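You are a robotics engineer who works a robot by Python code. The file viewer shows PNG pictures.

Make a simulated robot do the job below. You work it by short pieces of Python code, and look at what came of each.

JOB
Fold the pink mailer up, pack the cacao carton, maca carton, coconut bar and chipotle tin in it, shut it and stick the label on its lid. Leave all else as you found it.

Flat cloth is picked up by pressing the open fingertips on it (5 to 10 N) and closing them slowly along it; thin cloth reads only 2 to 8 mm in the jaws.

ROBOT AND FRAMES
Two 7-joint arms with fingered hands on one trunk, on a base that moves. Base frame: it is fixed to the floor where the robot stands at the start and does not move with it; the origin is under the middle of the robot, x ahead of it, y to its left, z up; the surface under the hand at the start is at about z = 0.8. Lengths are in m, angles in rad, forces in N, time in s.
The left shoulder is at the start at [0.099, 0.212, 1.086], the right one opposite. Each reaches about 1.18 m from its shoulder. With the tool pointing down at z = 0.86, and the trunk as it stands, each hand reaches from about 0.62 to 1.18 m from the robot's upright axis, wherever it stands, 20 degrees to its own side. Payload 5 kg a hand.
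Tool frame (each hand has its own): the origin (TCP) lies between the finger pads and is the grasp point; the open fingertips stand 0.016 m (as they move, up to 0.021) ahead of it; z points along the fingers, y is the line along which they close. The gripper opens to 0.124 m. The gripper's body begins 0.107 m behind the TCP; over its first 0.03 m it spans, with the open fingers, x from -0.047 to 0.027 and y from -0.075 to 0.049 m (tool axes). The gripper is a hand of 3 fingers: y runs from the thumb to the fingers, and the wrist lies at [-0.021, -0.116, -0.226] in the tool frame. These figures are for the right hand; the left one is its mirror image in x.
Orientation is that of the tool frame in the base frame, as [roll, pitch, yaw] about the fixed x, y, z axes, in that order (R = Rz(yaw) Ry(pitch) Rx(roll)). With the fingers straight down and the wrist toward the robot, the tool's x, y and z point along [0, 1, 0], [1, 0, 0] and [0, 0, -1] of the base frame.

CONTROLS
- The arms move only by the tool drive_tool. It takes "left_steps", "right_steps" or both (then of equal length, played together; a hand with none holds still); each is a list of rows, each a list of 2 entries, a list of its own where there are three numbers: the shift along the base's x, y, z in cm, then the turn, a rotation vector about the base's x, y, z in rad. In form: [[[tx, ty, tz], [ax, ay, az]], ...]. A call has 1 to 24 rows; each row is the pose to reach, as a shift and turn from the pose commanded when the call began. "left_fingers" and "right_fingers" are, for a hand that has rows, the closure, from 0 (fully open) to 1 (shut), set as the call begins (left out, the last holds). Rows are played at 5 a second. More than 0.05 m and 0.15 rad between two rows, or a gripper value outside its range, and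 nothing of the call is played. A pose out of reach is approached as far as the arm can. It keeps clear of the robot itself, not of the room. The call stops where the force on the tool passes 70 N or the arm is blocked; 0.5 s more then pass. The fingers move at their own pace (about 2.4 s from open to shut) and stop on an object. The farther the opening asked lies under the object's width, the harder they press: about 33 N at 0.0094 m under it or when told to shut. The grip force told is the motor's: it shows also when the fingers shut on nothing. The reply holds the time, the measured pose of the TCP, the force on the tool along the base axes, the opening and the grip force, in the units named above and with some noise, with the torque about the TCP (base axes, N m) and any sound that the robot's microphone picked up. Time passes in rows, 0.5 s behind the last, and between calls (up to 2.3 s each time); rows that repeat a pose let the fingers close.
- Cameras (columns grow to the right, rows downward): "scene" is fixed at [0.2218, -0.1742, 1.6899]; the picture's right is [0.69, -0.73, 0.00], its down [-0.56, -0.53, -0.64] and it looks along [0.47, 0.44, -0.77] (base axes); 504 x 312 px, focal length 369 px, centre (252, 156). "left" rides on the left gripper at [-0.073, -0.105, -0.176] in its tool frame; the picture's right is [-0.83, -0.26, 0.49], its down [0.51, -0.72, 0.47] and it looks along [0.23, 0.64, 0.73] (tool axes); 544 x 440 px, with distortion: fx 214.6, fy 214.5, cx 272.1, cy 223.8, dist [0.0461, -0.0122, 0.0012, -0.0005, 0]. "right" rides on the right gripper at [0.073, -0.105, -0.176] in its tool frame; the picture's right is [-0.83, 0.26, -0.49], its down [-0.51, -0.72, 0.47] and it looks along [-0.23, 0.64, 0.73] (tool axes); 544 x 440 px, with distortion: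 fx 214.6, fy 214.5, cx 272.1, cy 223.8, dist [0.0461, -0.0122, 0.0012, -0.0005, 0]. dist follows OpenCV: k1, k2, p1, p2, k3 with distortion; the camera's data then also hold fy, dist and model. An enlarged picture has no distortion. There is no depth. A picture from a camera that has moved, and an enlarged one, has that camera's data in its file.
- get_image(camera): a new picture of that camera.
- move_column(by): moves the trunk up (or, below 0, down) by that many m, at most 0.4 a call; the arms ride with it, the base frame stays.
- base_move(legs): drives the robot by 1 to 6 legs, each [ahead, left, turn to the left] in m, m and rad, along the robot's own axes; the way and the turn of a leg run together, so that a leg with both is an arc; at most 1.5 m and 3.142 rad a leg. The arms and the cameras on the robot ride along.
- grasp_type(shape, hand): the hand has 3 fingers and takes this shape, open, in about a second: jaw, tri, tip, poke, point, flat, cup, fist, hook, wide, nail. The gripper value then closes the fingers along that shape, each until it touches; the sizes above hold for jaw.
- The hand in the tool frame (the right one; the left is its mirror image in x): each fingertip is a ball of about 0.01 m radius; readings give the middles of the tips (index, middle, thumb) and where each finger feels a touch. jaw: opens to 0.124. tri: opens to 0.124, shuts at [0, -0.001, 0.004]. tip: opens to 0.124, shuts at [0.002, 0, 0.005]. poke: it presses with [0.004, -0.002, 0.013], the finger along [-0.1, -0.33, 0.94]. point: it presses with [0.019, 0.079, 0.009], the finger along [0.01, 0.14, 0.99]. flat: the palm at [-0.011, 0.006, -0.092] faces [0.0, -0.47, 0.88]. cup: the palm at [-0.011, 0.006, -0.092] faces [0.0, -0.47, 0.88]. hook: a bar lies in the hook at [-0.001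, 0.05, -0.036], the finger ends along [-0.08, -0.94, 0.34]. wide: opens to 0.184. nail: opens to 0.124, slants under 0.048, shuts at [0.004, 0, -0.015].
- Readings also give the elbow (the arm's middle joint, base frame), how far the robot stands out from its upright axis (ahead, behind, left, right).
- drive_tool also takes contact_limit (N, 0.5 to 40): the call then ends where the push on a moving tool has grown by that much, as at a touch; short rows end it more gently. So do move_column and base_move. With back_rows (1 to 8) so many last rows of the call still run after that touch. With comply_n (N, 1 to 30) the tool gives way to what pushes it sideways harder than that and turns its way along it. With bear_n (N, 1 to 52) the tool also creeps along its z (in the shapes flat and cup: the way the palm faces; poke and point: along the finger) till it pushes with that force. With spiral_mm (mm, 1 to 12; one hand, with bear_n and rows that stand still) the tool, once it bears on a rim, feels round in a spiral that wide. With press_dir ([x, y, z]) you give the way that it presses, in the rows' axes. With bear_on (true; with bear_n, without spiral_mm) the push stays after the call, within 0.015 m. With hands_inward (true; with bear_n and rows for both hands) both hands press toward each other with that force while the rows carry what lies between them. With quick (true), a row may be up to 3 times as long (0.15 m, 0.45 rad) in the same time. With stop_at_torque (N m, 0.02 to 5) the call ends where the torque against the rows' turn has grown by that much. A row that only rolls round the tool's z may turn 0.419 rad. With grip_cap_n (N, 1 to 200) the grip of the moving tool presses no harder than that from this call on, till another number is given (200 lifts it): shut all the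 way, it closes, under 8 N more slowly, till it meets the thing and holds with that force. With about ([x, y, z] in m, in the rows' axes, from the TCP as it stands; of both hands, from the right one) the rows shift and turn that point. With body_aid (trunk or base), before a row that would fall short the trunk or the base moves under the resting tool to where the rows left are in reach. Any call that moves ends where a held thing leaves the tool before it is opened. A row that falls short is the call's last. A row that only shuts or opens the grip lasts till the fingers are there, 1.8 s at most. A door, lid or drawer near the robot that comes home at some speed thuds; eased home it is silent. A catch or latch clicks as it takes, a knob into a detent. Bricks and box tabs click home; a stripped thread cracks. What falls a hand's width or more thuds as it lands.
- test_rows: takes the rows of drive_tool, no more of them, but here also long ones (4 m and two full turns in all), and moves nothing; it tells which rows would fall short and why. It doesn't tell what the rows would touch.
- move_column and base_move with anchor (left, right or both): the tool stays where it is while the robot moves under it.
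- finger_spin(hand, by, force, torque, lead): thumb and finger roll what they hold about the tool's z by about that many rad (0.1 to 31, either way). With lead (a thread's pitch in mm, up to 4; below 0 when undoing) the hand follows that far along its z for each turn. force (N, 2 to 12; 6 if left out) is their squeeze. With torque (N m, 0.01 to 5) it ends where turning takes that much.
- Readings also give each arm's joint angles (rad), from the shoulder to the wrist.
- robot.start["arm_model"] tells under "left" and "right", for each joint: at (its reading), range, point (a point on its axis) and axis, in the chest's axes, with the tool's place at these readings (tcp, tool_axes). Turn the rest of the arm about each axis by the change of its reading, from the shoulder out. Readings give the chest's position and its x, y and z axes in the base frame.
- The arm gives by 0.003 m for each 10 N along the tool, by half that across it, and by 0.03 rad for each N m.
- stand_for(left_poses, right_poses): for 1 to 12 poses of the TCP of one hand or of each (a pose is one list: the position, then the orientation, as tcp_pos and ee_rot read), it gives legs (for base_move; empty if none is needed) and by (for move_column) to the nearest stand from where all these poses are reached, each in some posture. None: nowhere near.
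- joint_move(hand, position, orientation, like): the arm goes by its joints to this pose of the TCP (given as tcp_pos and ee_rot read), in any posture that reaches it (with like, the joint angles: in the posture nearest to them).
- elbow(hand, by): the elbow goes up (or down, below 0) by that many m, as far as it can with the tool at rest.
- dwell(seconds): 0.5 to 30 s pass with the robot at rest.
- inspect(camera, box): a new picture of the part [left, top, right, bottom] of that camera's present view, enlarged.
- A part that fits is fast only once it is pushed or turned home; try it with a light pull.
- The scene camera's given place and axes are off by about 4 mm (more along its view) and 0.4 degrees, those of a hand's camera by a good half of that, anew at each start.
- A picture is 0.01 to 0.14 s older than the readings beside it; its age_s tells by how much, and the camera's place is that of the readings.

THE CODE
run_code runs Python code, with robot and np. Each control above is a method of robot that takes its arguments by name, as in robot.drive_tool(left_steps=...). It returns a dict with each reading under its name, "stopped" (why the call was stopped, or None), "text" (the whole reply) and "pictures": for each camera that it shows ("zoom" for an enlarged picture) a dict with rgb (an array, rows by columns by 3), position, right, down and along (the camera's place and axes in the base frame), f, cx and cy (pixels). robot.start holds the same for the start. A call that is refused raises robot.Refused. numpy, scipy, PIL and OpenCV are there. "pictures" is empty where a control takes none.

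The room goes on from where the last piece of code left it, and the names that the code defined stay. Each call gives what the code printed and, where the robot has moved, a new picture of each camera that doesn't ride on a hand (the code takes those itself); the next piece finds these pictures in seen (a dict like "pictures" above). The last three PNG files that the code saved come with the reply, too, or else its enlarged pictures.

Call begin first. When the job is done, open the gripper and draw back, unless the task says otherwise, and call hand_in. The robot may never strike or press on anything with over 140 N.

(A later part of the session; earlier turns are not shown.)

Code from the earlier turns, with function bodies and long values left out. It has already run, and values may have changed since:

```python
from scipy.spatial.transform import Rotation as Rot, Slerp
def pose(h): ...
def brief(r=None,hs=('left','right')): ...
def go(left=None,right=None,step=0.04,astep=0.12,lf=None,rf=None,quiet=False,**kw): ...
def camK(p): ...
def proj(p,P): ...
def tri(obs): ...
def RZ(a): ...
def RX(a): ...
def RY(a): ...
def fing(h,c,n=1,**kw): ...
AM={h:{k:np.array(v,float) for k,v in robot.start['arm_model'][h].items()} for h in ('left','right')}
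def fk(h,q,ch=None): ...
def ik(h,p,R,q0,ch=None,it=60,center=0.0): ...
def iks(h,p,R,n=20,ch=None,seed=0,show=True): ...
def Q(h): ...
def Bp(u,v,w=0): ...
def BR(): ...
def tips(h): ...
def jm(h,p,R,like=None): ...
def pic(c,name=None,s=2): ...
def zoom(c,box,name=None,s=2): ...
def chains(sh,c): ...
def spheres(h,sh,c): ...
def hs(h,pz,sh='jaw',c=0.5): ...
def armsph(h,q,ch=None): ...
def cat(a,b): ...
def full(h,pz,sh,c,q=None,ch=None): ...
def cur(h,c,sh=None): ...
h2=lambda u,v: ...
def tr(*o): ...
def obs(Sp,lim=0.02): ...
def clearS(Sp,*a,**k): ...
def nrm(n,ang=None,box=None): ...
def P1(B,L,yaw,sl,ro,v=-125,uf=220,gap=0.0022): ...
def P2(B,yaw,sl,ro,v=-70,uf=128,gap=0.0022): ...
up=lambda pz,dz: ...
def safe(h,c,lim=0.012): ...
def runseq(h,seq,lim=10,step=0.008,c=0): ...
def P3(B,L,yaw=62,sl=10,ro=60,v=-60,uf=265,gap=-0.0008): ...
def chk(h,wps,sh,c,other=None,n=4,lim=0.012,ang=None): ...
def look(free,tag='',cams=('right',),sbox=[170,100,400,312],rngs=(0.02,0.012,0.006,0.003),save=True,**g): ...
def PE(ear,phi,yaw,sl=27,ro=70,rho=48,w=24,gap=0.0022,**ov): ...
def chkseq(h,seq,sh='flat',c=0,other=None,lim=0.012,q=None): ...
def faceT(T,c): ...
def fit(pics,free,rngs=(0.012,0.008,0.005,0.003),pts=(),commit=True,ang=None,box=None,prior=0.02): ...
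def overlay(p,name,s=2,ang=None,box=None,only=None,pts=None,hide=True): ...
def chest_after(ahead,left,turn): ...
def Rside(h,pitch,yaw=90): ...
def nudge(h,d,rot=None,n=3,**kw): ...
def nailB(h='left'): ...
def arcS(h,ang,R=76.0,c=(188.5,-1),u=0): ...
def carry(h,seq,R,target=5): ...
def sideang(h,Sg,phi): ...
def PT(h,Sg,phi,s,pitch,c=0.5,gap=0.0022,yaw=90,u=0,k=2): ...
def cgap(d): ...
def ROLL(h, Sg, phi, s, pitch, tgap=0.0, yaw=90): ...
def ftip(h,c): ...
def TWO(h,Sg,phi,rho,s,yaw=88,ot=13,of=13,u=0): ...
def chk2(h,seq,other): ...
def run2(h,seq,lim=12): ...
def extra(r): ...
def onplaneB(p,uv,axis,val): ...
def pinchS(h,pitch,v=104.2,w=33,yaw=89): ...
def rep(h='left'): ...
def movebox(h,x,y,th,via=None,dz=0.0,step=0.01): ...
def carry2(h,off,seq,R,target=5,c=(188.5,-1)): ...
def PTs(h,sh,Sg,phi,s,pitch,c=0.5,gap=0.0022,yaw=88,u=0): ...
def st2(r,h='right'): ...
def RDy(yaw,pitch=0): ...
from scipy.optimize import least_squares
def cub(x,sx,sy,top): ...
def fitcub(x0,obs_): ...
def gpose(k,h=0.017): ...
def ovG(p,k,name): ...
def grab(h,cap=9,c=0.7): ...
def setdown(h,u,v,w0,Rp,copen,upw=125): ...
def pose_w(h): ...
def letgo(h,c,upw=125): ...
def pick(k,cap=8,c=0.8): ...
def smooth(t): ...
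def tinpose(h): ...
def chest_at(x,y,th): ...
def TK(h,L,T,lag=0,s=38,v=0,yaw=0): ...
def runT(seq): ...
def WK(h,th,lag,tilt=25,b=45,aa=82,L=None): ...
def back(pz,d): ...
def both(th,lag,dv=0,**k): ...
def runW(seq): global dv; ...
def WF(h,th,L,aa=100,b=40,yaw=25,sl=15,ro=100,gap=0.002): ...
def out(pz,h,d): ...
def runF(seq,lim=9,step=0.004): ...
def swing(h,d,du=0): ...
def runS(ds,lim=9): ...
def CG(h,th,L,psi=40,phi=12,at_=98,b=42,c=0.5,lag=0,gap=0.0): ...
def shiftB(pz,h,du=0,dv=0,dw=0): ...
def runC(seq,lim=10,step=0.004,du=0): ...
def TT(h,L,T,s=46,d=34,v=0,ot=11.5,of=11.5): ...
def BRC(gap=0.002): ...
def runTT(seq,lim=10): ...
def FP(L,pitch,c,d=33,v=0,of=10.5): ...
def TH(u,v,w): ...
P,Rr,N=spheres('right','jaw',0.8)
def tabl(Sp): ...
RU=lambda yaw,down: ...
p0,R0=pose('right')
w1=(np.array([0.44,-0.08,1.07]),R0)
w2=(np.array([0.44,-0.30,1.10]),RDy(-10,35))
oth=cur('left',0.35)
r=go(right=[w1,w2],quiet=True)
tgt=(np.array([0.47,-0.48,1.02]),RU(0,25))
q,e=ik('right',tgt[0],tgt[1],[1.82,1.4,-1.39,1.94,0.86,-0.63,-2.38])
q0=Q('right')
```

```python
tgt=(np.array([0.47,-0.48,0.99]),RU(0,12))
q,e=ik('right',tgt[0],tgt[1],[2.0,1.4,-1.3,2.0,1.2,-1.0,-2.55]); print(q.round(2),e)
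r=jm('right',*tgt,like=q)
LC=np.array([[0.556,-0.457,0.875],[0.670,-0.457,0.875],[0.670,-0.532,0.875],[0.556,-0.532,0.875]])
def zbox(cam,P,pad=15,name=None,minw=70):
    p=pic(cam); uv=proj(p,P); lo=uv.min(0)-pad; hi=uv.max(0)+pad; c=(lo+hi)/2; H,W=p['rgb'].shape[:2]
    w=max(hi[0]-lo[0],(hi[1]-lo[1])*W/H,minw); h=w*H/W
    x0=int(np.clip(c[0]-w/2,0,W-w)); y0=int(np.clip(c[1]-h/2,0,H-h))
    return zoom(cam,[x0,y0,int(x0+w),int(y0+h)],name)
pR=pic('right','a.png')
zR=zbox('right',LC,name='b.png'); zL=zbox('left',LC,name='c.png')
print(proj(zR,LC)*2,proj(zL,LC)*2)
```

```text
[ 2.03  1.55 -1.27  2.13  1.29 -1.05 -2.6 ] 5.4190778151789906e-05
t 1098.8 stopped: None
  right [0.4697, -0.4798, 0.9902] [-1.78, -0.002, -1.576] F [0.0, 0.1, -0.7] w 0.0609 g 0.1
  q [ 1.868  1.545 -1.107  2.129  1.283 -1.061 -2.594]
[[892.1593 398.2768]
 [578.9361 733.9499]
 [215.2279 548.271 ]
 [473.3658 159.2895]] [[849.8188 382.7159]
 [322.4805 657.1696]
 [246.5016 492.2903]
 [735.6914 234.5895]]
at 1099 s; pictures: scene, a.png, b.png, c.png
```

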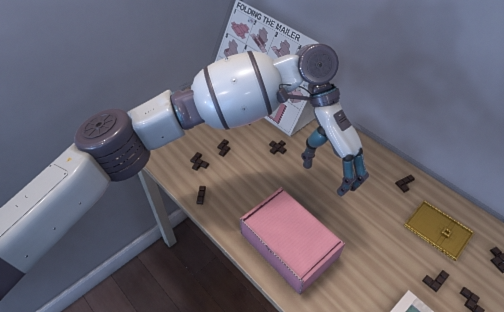

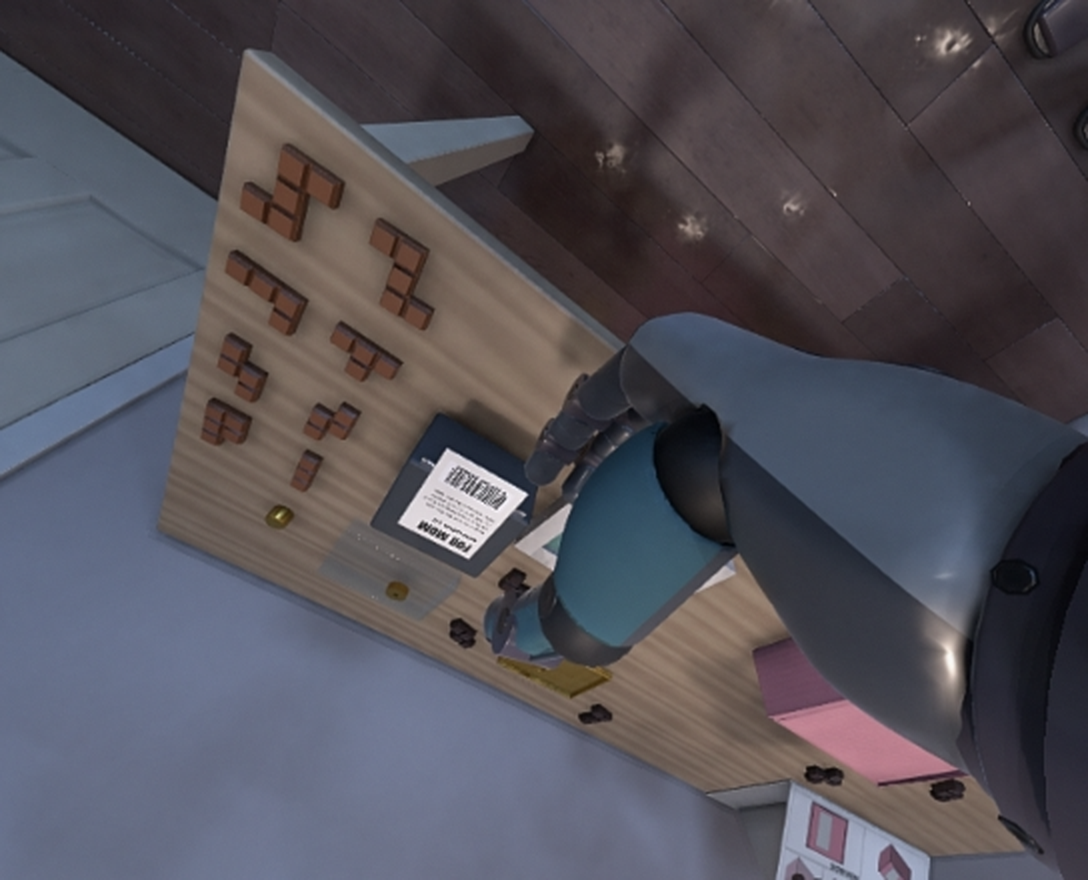

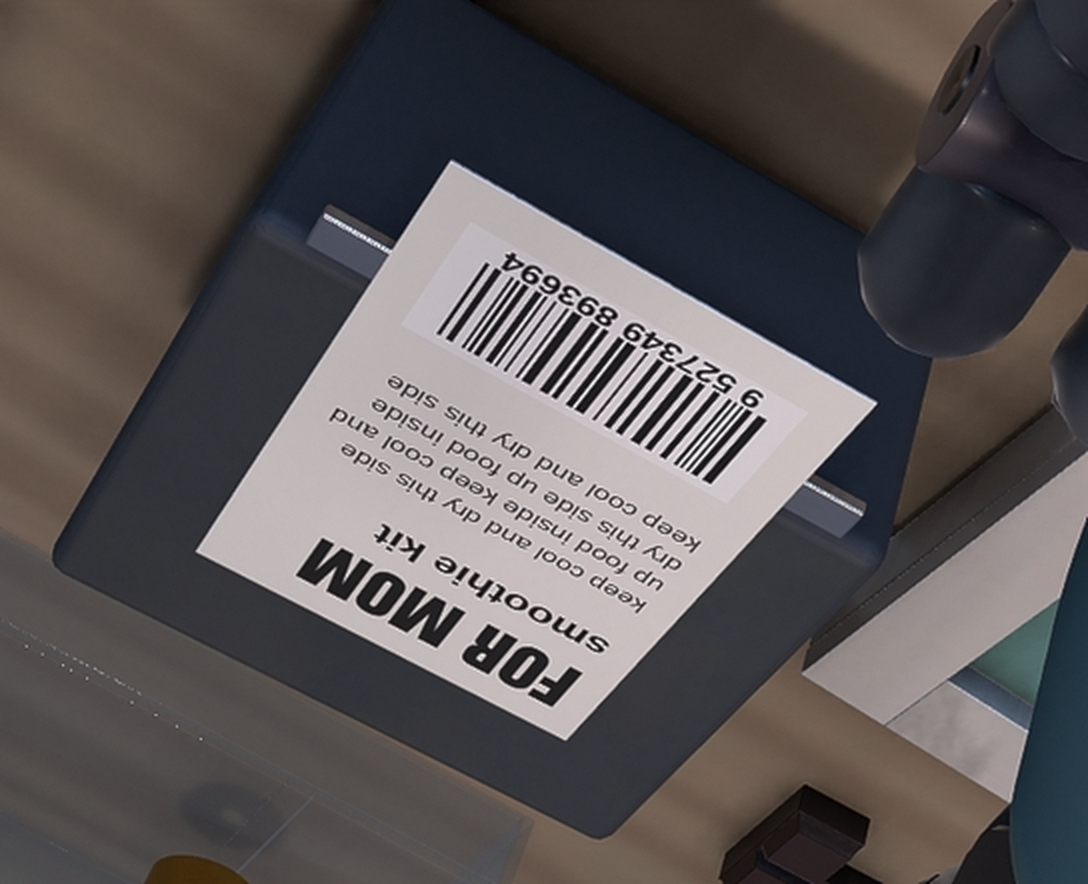

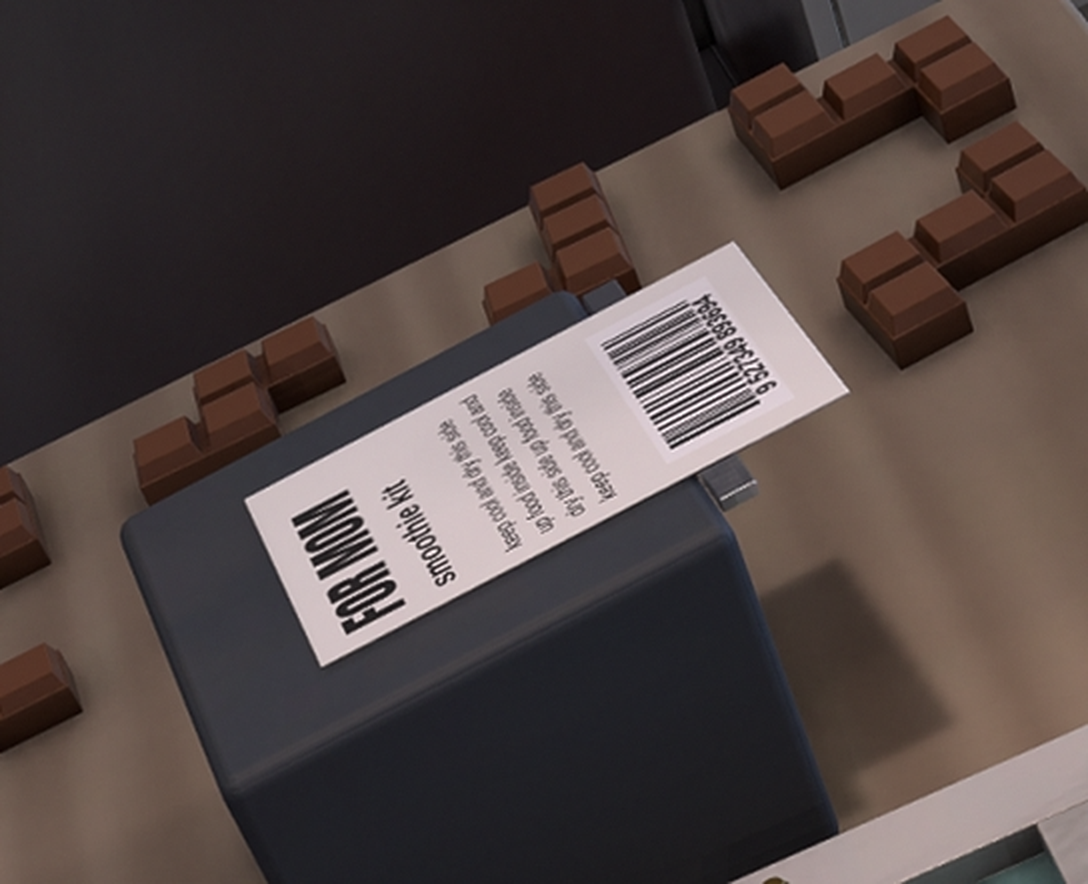

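```python
uR=[(877,403),(567,740),(196,551),(452,160)]; uL=[(850,391),(323,666),(245,498),(734,241)]
C=[]
for a,b in zip(uR,uL):
    X,e=tri([(zR,h2(*a)),(zL,h2(*b))]); C.append(X); print(X.round(4),np.round(e,1))
C=np.array(C); print([round(np.linalg.norm(C[i]-C[(i+1)%4])*1000,1) for i in range(4)])
for a,b in (((864,512),(757,483)),((323,214),(617,281)),((843,537),(724,503))):
    X,e=tri([(zR,h2(*a)),(zL,h2(*b))]); print('bar',X.round(4),np.round(e,1))
# right camera alone, by PnP
K,d,M,c=camK(zR)
obj=np.array([[0,37.75,0],[114.4,37.75,0],[114.4,-37.75,0],[0,-37.75,0]])/1000
def pnp(p,uvs,x0):
    def res(x): return (proj(p,Rot.from_rotvec(x[3:]).apply(obj)+x[:3])-np.array([h2(*u) for u in uvs])).ravel()
    s=least_squares(res,x0); return s.x,np.abs(s.fun).max()
for p,u in ((zR,uR),(zL,uL)):
    x,e=pnp(p,u,[0.556,-0.495,0.875,0,0,0]); print(x[:3].round(4),np.degrees(x[3:]).round(1),e)
```

```text
[ 0.5575 -0.4579  0.8742] [4.3 3.7]
[ 0.6716 -0.4577  0.8745] [4.1 4. ]
[ 0.6717 -0.5343  0.8745] [4.1 3.6]
[ 0.5574 -0.5342  0.8742] [4.3 3.2]
[np.float64(114.2), np.float64(76.5), np.float64(114.2), np.float64(76.3)]
bar [ 0.5818 -0.446   0.8729] [4.2 3.8]
bar [ 0.5818 -0.5461  0.8729] [5.4 4.1]
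bar [ 0.5892 -0.4455  0.8728] [4.9 4.4]
[ 0.5556 -0.4972  0.8779] [0.2 0.3 0.1] 0.6072202002701488
[ 0.5564 -0.4961  0.8731] [-0.3 -0.1  0.2] 0.17398973381421
at 1099 s; pictures: none, as the robot has not moved
```

```python
Rk=RU(0,3)
w1=(np.array([0.50,-0.496,0.90]),Rk); w2=(np.array([0.532,-0.496,0.876]),Rk)
q=Q('right'); prev=pose('right')
for w in (w1,w2,(np.array([0.564,-0.496,0.875]),Rk)):
    Sp,q=full('right',w,'jaw',0.78,q); print(tabl(Sp),obs(Sp),q.round(2))
r=go(right=w1,rf=0.78,step=0.02,quiet=True); brief(r,['right'])
r=go(right=w2,step=0.01,contact_limit=3,quiet=True); brief(r,['right']); print(np.round(tips('right'),4))
zR=zbox('right',np.r_[C,tips('right')],name='b.png'); zL=zbox('left',np.r_[C,tips('right')],name='c.png')
print(proj(zR,C)*2,proj(zL,C)*2,proj(zL,tips('right'))*2)
```

```text
table:m0 41  [ 1.72  1.54 -1.24  2.08  0.96 -0.7  -2.44]
table:m0 17 label:iT 8 [ 1.71  1.46 -1.25  2.01  0.93 -0.69 -2.43]
table:m0 16 label:i2 -10 [ 1.72  1.4  -1.25  1.94  0.94 -0.7  -2.47]
t 1100.9 stopped: None
  right [0.5007, -0.4947, 0.8998] [-1.623, 0.005, -1.567] F [-0.6, 0.2, 0.2] w 0.0261 g 0.1
   * right joints allow a turn about the tool's z of: [0.698, -1.92]
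t 1103.0 stopped: None
  right [0.5325, -0.4972, 0.8771] [-1.623, -0.007, -1.563] F [0.5, -0.1, 0.2] w 0.0261 g 0.0
   * right joints allow a turn about the tool's z of: [0.698, -1.92]
[[ 0.5361 -0.5067  0.8544]
 [ 0.5355 -0.4824  0.8528]
 [ 0.5383 -0.4965  0.9006]]
[[962.398  547.5638]
 [567.4296 752.41  ]
 [141.3562 546.0922]
 [417.7462 250.8942]] [[774.9002 439.3934]
 [306.6467 682.4657]
 [238.1945 533.1442]
 [672.7968 305.8249]] [[817.336  388.9816]
 [855.9541 436.8169]
 [763.4353 213.4349]]
at 1103 s; pictures: scene, b.png, c.png
```

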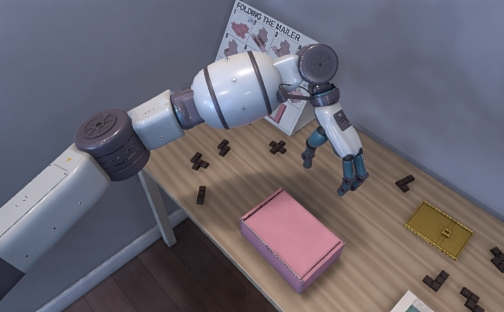

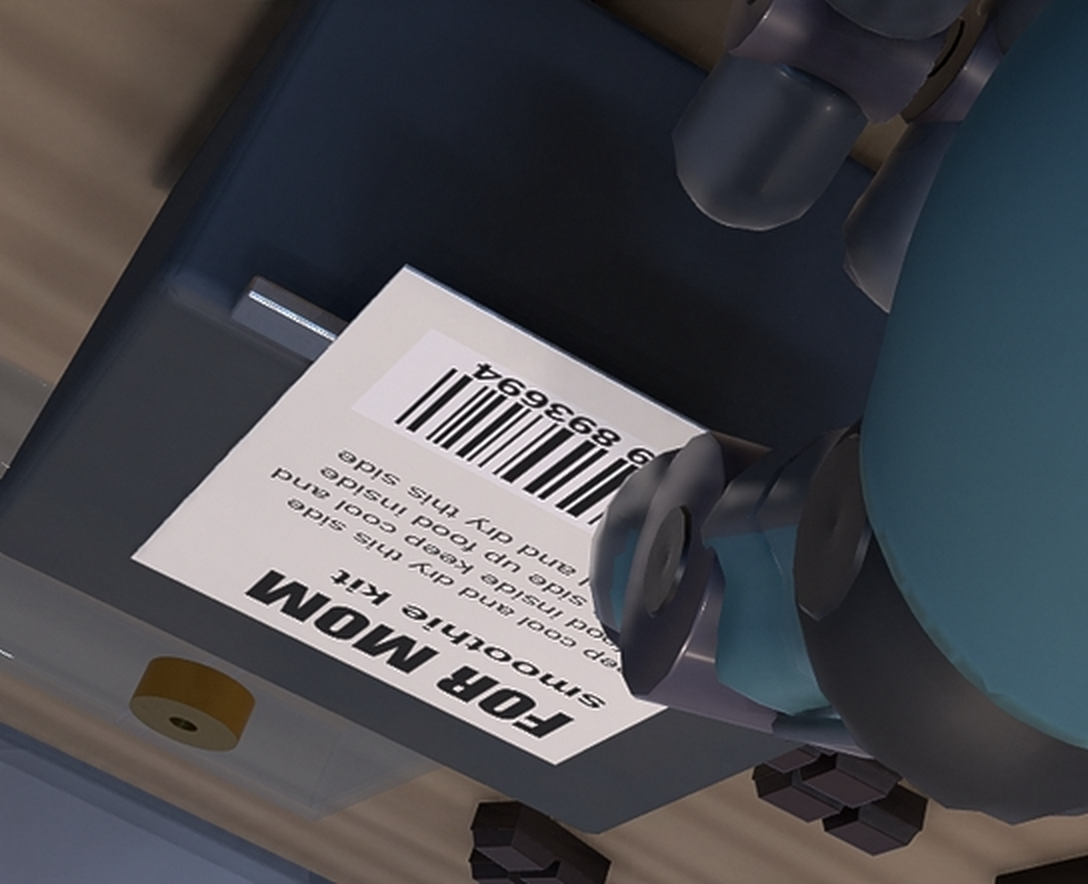

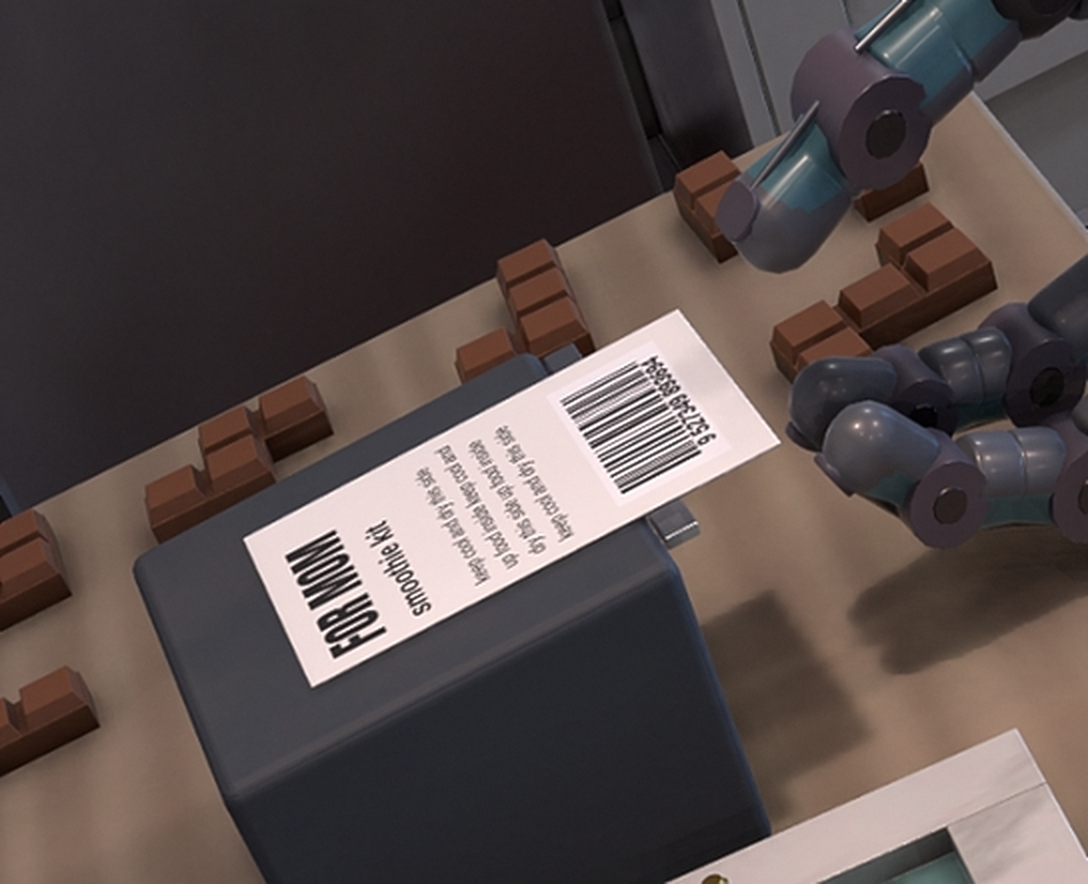

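```python
r=go(right=(np.array([0.563,-0.496,0.8752]),Rk),step=0.005,contact_limit=2,quiet=True); brief(r,['right']); print(np.round(tips('right'),4))
zR=zbox('right',np.r_[C,tips('right')],name='b.png'); zL=zbox('left',np.r_[C[[0,3]],tips('right')],name='c.png',minw=60)
```

```text
t 1104.9 stopped: None
  right [0.5614, -0.496, 0.8751] [-1.621, 0.005, -1.571] F [-0.4, 0.0, -0.3] w 0.0261 g 0.0
   * right joints allow a turn about the tool's z of: [0.873, -2.443]
[[ 0.565  -0.5053  0.8522]
 [ 0.5646 -0.481   0.851 ]
 [ 0.5672 -0.4956  0.8986]]
at 1105 s; pictures: scene, b.png, c.png
```

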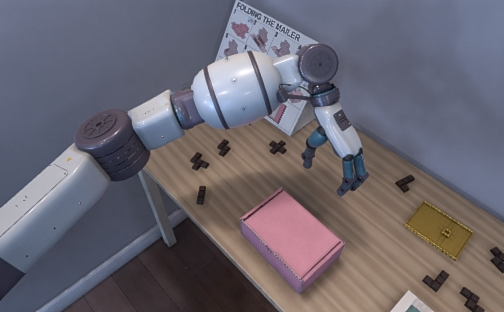

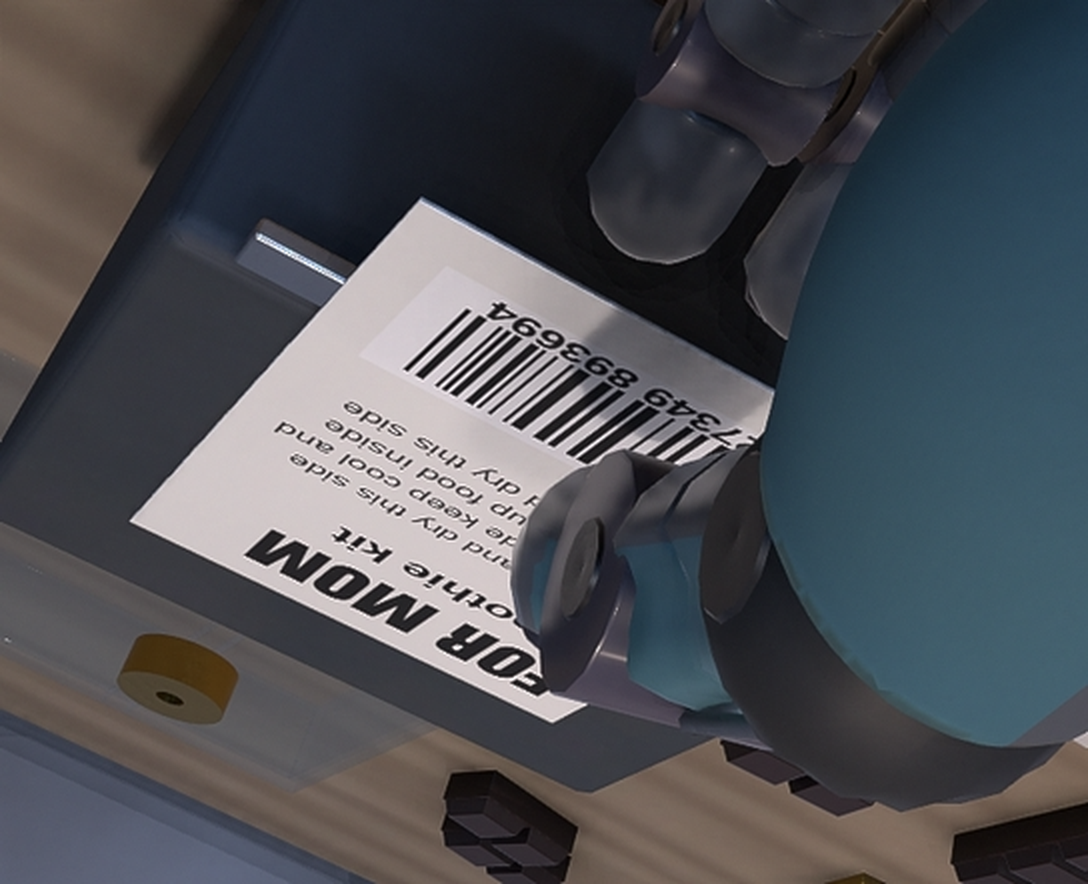

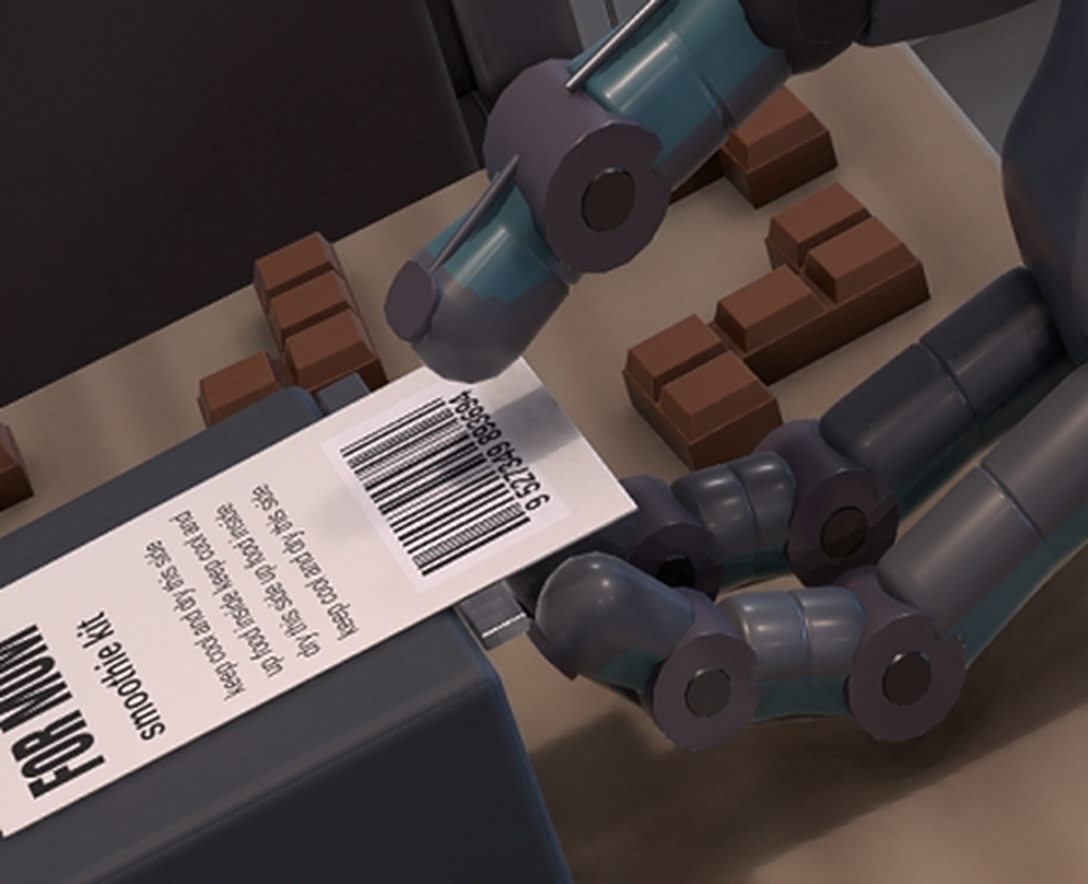

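```python
r=nudge('right',[0.003,0,0],n=2,contact_limit=2); brief(r,['right'])
r=fing('right',0.93,n=3,grip_cap_n=7); brief(r,['right']); print(np.round(tips('right'),4))
zL0=zbox('left',np.r_[C,tips('right')],name='a.png',minw=60)
r=fing('right',1.0,n=8,grip_cap_n=7); brief(r,['right']); print(np.round(tips('right'),4)); print(r['text'])
zR=zbox('right',np.r_[C,tips('right')],name='b.png'); zL=zbox('left',np.r_[C,tips('right')],name='c.png',minw=60)
```

```text
t 1105.7 stopped: None
  right [0.5656, -0.4974, 0.8741] [-1.623, 0.005, -1.575] F [0.4, 0.5, 0.2] w 0.0261 g 0.1
   * right joints allow a turn about the tool's z of: [0.873, -2.443]
t 1107.4 stopped: None
  right [0.5656, -0.4972, 0.8741] [-1.623, 0.005, -1.575] F [-0.1, 0.0, -0.2] w 0.0081 g 0.2
   * left_mean force: [0.06, 0.14, 0.02]
   * right_mean force: [-0.19, -0.25, -0.16]
   * right joints allow a turn about the tool's z of: [0.873, -2.443]
[[ 0.5696 -0.5063  0.8608]
 [ 0.5701 -0.4815  0.8604]
 [ 0.5706 -0.4978  0.8888]]
t 1109.3 stopped: None
  right [0.5663, -0.497, 0.874] [-1.62, 0.005, -1.574] F [0.5, -0.7, 2.9] w 0.0001 g 7.0
   * left_mean force: [-0.14, 0.12, -0.11]
   * right_mean force: [0.66, -0.12, 1.33]
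   * right_touch: [[0.0089, -0.0011, 0.0028], [-0.0156, -0.0011, 0.0039], [0.0003, -0.0014, 0.0039]]
   * right joints allow a turn about the tool's z of: [0.873, -2.443]
[[ 0.5699 -0.506   0.8669]
 [ 0.5715 -0.4811  0.8655]
 [ 0.57   -0.4974  0.8839]]
time_s: 1109.3
left_tcp_pos: [0.7064, 0.0526, 1.0153]
left_ee_rot: [-3.128, 0.172, -0.015]
left_wrist_force: [0.0, -0.3, -0.2]
left_mean force: [-0.14, 0.12, -0.11]
left_wrist_torque: [-0.03, -0.02, 0.02]
left_grip_width: 0.0798
left_grasp_force: 0.1
left_shape: jaw
left_fingertips: [[-0.0085, 0.0508, 0.0052], [0.0156, 0.05, 0.005], [-0.0002, -0.0511, 0.0029]]
left_joint angles: [2.258, 0.393, -1.328, 0.874, 2.053, -1.564, -0.866]
left_elbow: [0.3899, 0.3726, 1.1296]
right_tcp_pos: [0.5663, -0.497, 0.874]
right_ee_rot: [-1.62, 0.005, -1.574]
right_wrist_force: [0.5, -0.7, 2.9]
right_mean force: [0.66, -0.12, 1.33]
right_wrist_torque: [0.01, -0.01, 0.02]
right_grip_width: 0.0001
right_grasp_force: 7.0
right_shape: jaw
right_fingertips: [[0.009, 0.0069, 0.004], [-0.0159, 0.0083, 0.0056], [0.0003, -0.0101, 0.0032]]
right_touch: [[0.0089, -0.0011, 0.0028], [-0.0156, -0.0011, 0.0039], [0.0003, -0.0014, 0.0039]]
right_joint angles: [1.679, 1.389, -1.196, 1.93, 0.948, -0.71, -2.473]
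right_elbow: [-0.0705, -0.6198, 1.0461]
right joints allow a turn about the tool's z of: [0.873, -2.443]
trunk travel left (down, up): [-0.283, 0.28]
robot x, y, heading: [-0.202, 0.0746, -0.113]
stands out: [1.006, 0.296, 0.45, 0.758]
chest position: [-0.1179, 0.0665, 1.1062]
chest axes: [[0.8062, -0.0931, -0.5842], [0.1146, 0.9934, -0.0001], [0.5804, -0.0669, 0.8116]]
at 1109 s; pictures: scene, a.png, b.png, c.png
```

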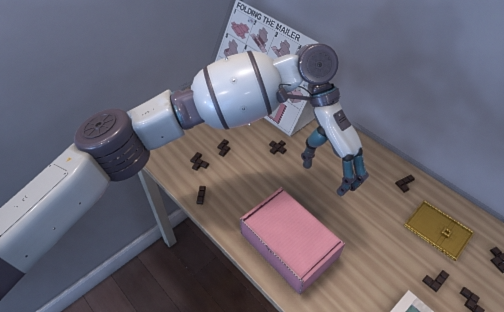

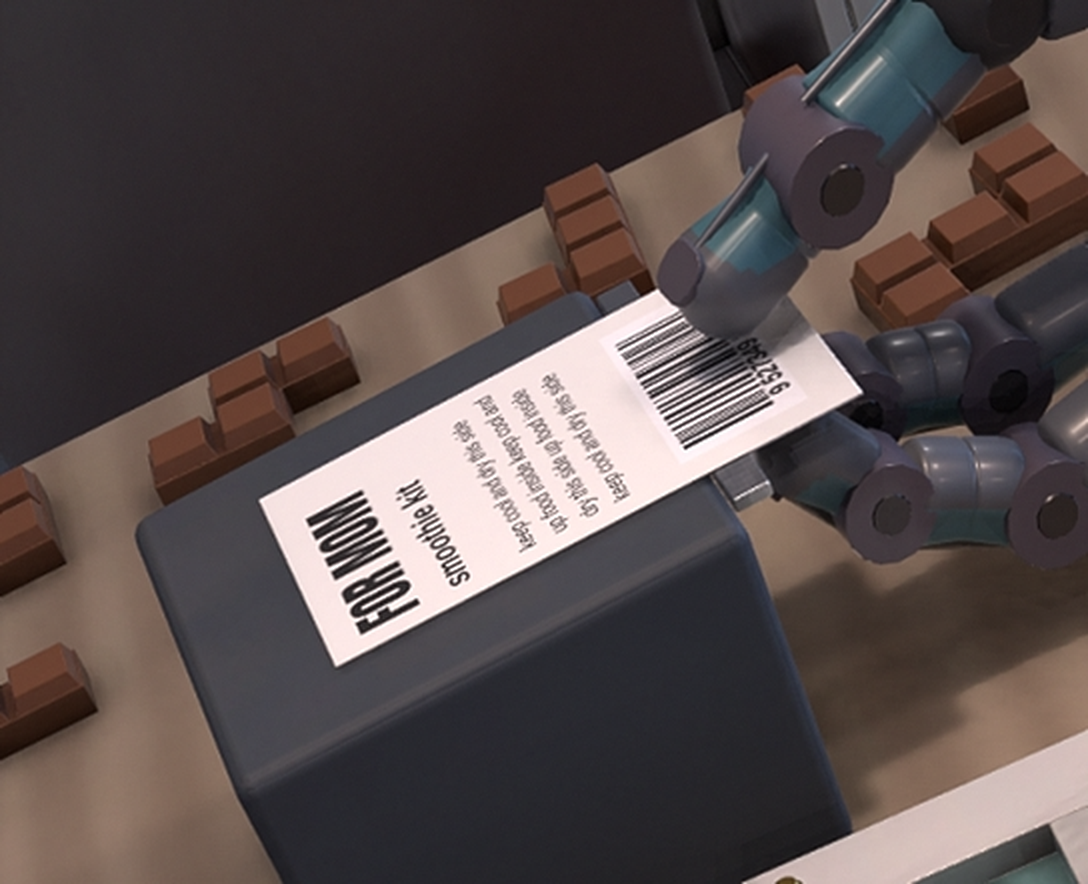

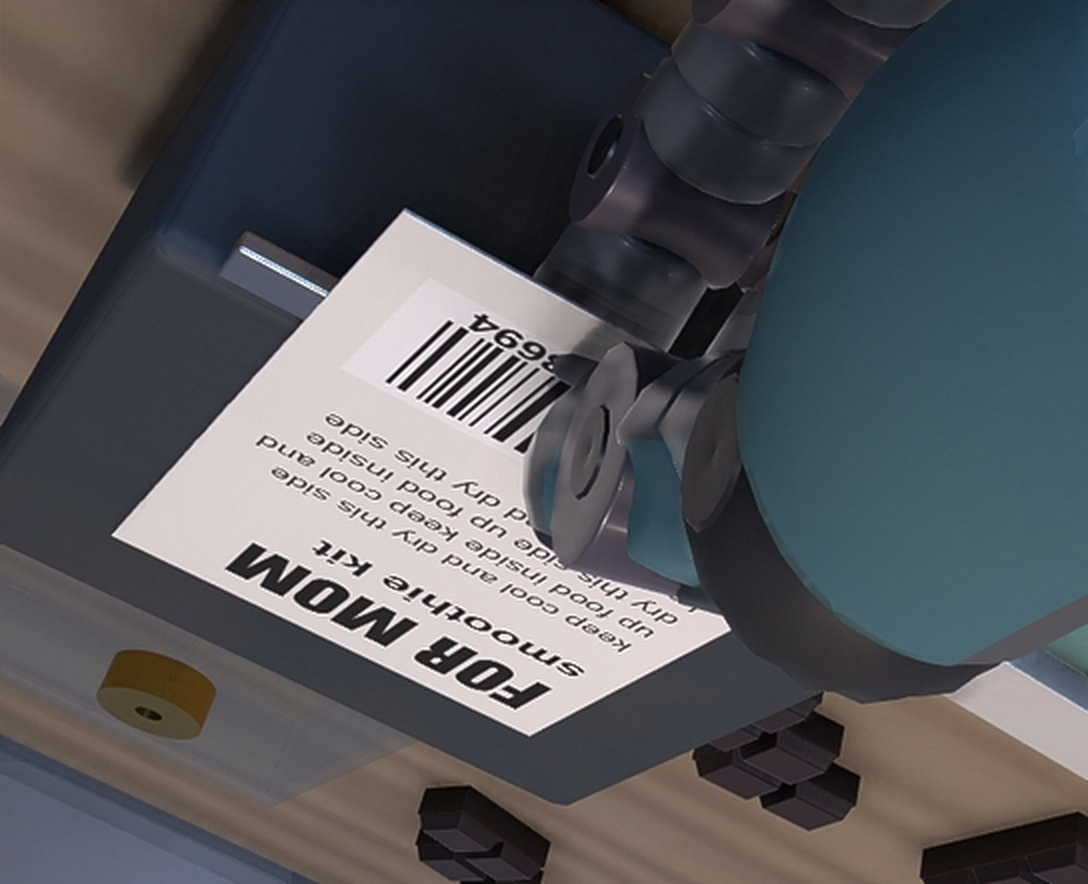

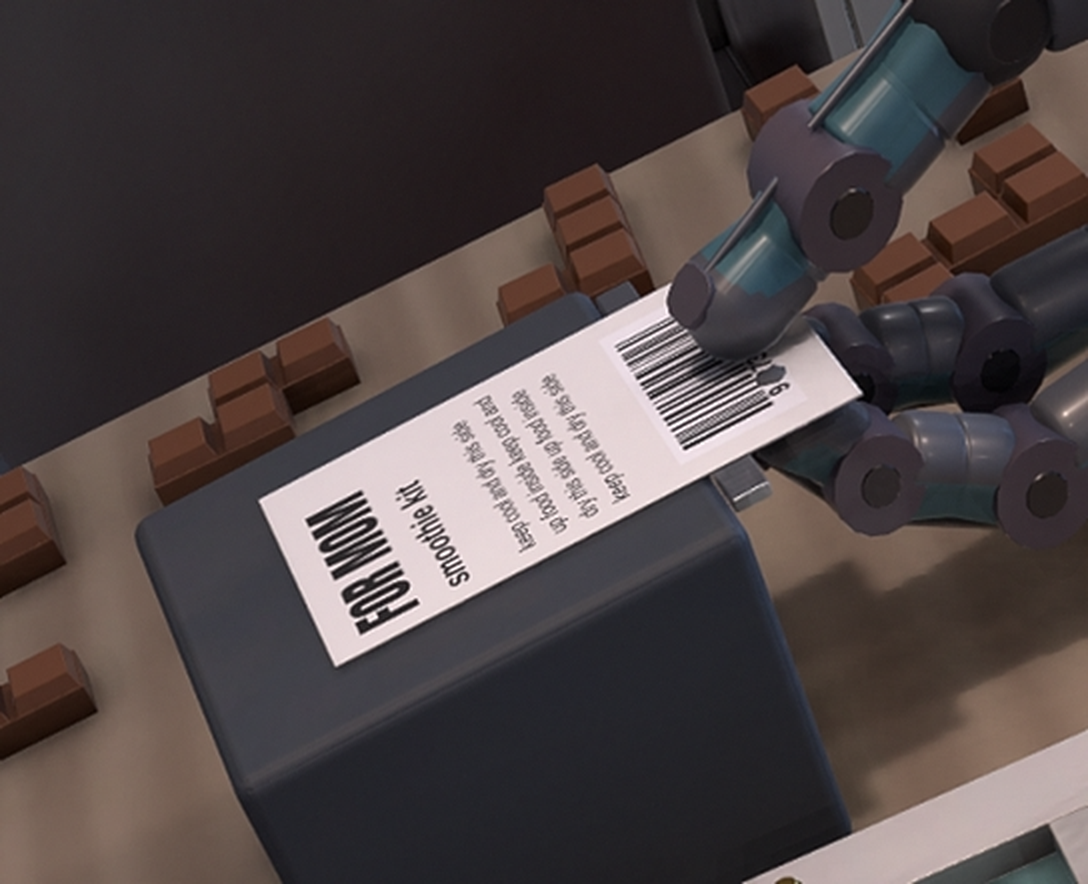

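```python
for d in ([-0.001,0,0.001],[-0.002,0,0.0007],[-0.002,0,0.0007]):
    r=nudge('right',d,n=2); print(r['right_tcp_pos'],r['right_wrist_force'],r['right_grip_width'],r['right_grasp_force'],r.get('right_touch'),r['stopped'],extra(r))
    if np.linalg.norm(r['right_wrist_force'])>6 or r['stopped']: break
zR=zbox('right',np.r_[C,tips('right')],name='b.png'); zL=zbox('left',np.r_[C,tips('right')],name='c.png',minw=60)
```

```text
[0.5662, -0.4971, 0.8742] [1.5, 0.8, 1.6] 0.0001 6.8 [[0.0086, 0.0002, 0.0021], [-0.0153, 0.0004, 0.0043], [0.0003, -0.0009, 0.004]] None []
[0.5649, -0.4956, 0.8765] [4.0, -0.3, 0.3] 0.0001 7.1 [[0.009, -0.0004, 0.003], [-0.0161, -0.0001, 0.0041], [-0.0006, 0.0, 0.0042]] None []
[0.5582, -0.4963, 0.8775] [0.0, 0.4, 0.0] 0.0001 6.9 [[0.0093, 0.0, 0.0045], [-0.0159, 0.0009, 0.0033], [-0.0002, 0.0, 0.0041]] None []
at 1111 s; pictures: scene, b.png, c.png
```

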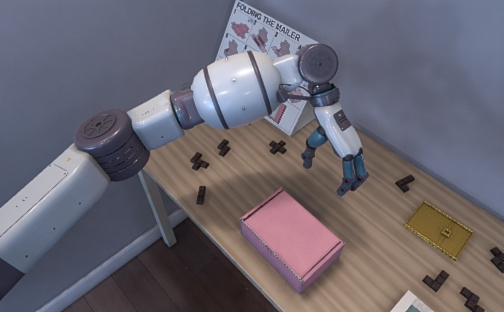

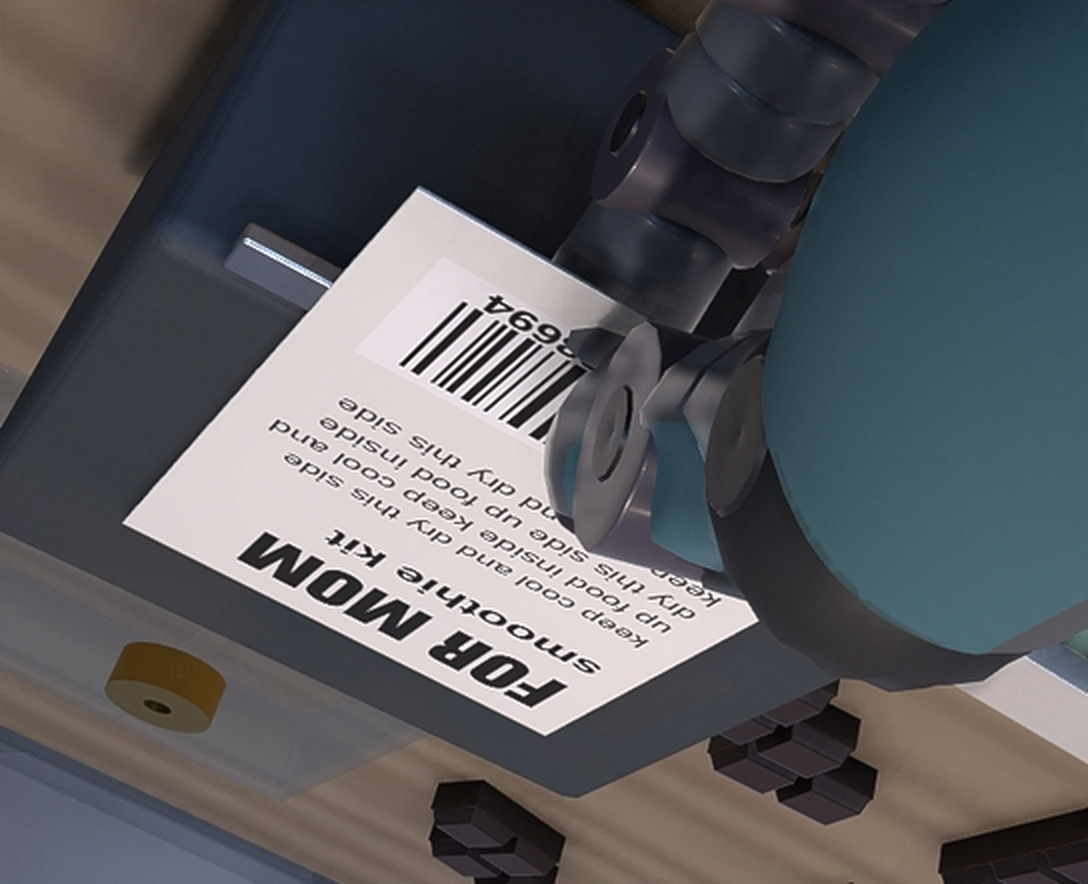

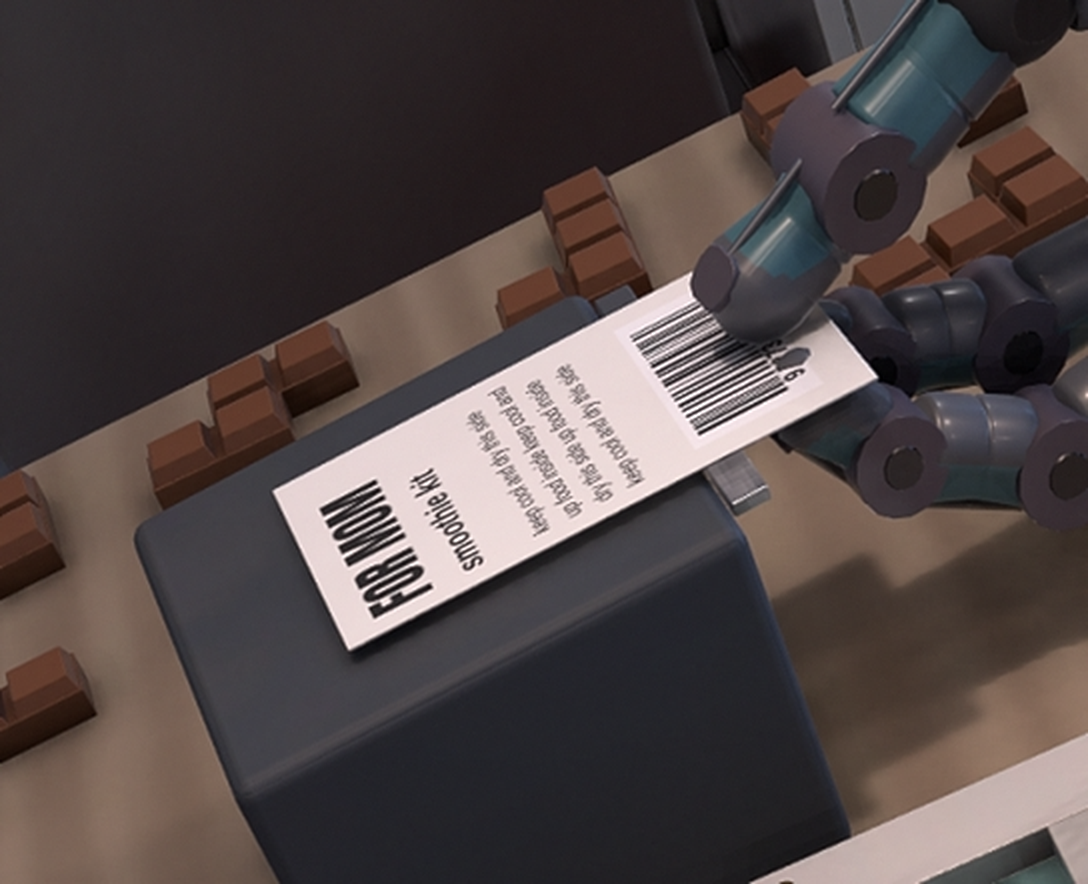

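```python
p0,R0=pose('right')
r=go(right=[(p0+[-0.01,0,0.02],R0),(p0+[-0.02,0.0,0.075],R0)],step=0.012,quiet=True); print(r['right_tcp_pos'],r['right_wrist_force'],r['right_grasp_force'],r.get('right_touch'),r['stopped'],extra(r))
LT=np.array([[-0.0385,0,-0.008],[-0.0385,0.004,0.106],[0.0375,0.004,0.106],[0.0375,0,-0.008]])
pz=pose('right'); Cw=pz[1].apply(LT)+pz[0]
zR=zbox('right',Cw,name='b.png'); zL=zbox('left',Cw,name='c.png',minw=60)
print(proj(zR,Cw)*2,proj(zL,Cw)*2)
```

```text
[0.5396, -0.4978, 0.9508] [0.8, 0.7, 1.2] 6.9 [[0.0093, -0.0004, 0.0041], [-0.0158, 0.0, 0.0045], [-0.0002, -0.0002, 0.0039]] None []
[[967.7345 518.2736]
 [547.1467 690.4575]
 [130.0994 481.1   ]
 [405.5875 201.9315]] [[850.9121 331.6921]
 [336.5851 671.1374]
 [263.1164 533.1054]
 [734.8975 216.2095]]
at 1113 s; pictures: scene, b.png, c.png
```

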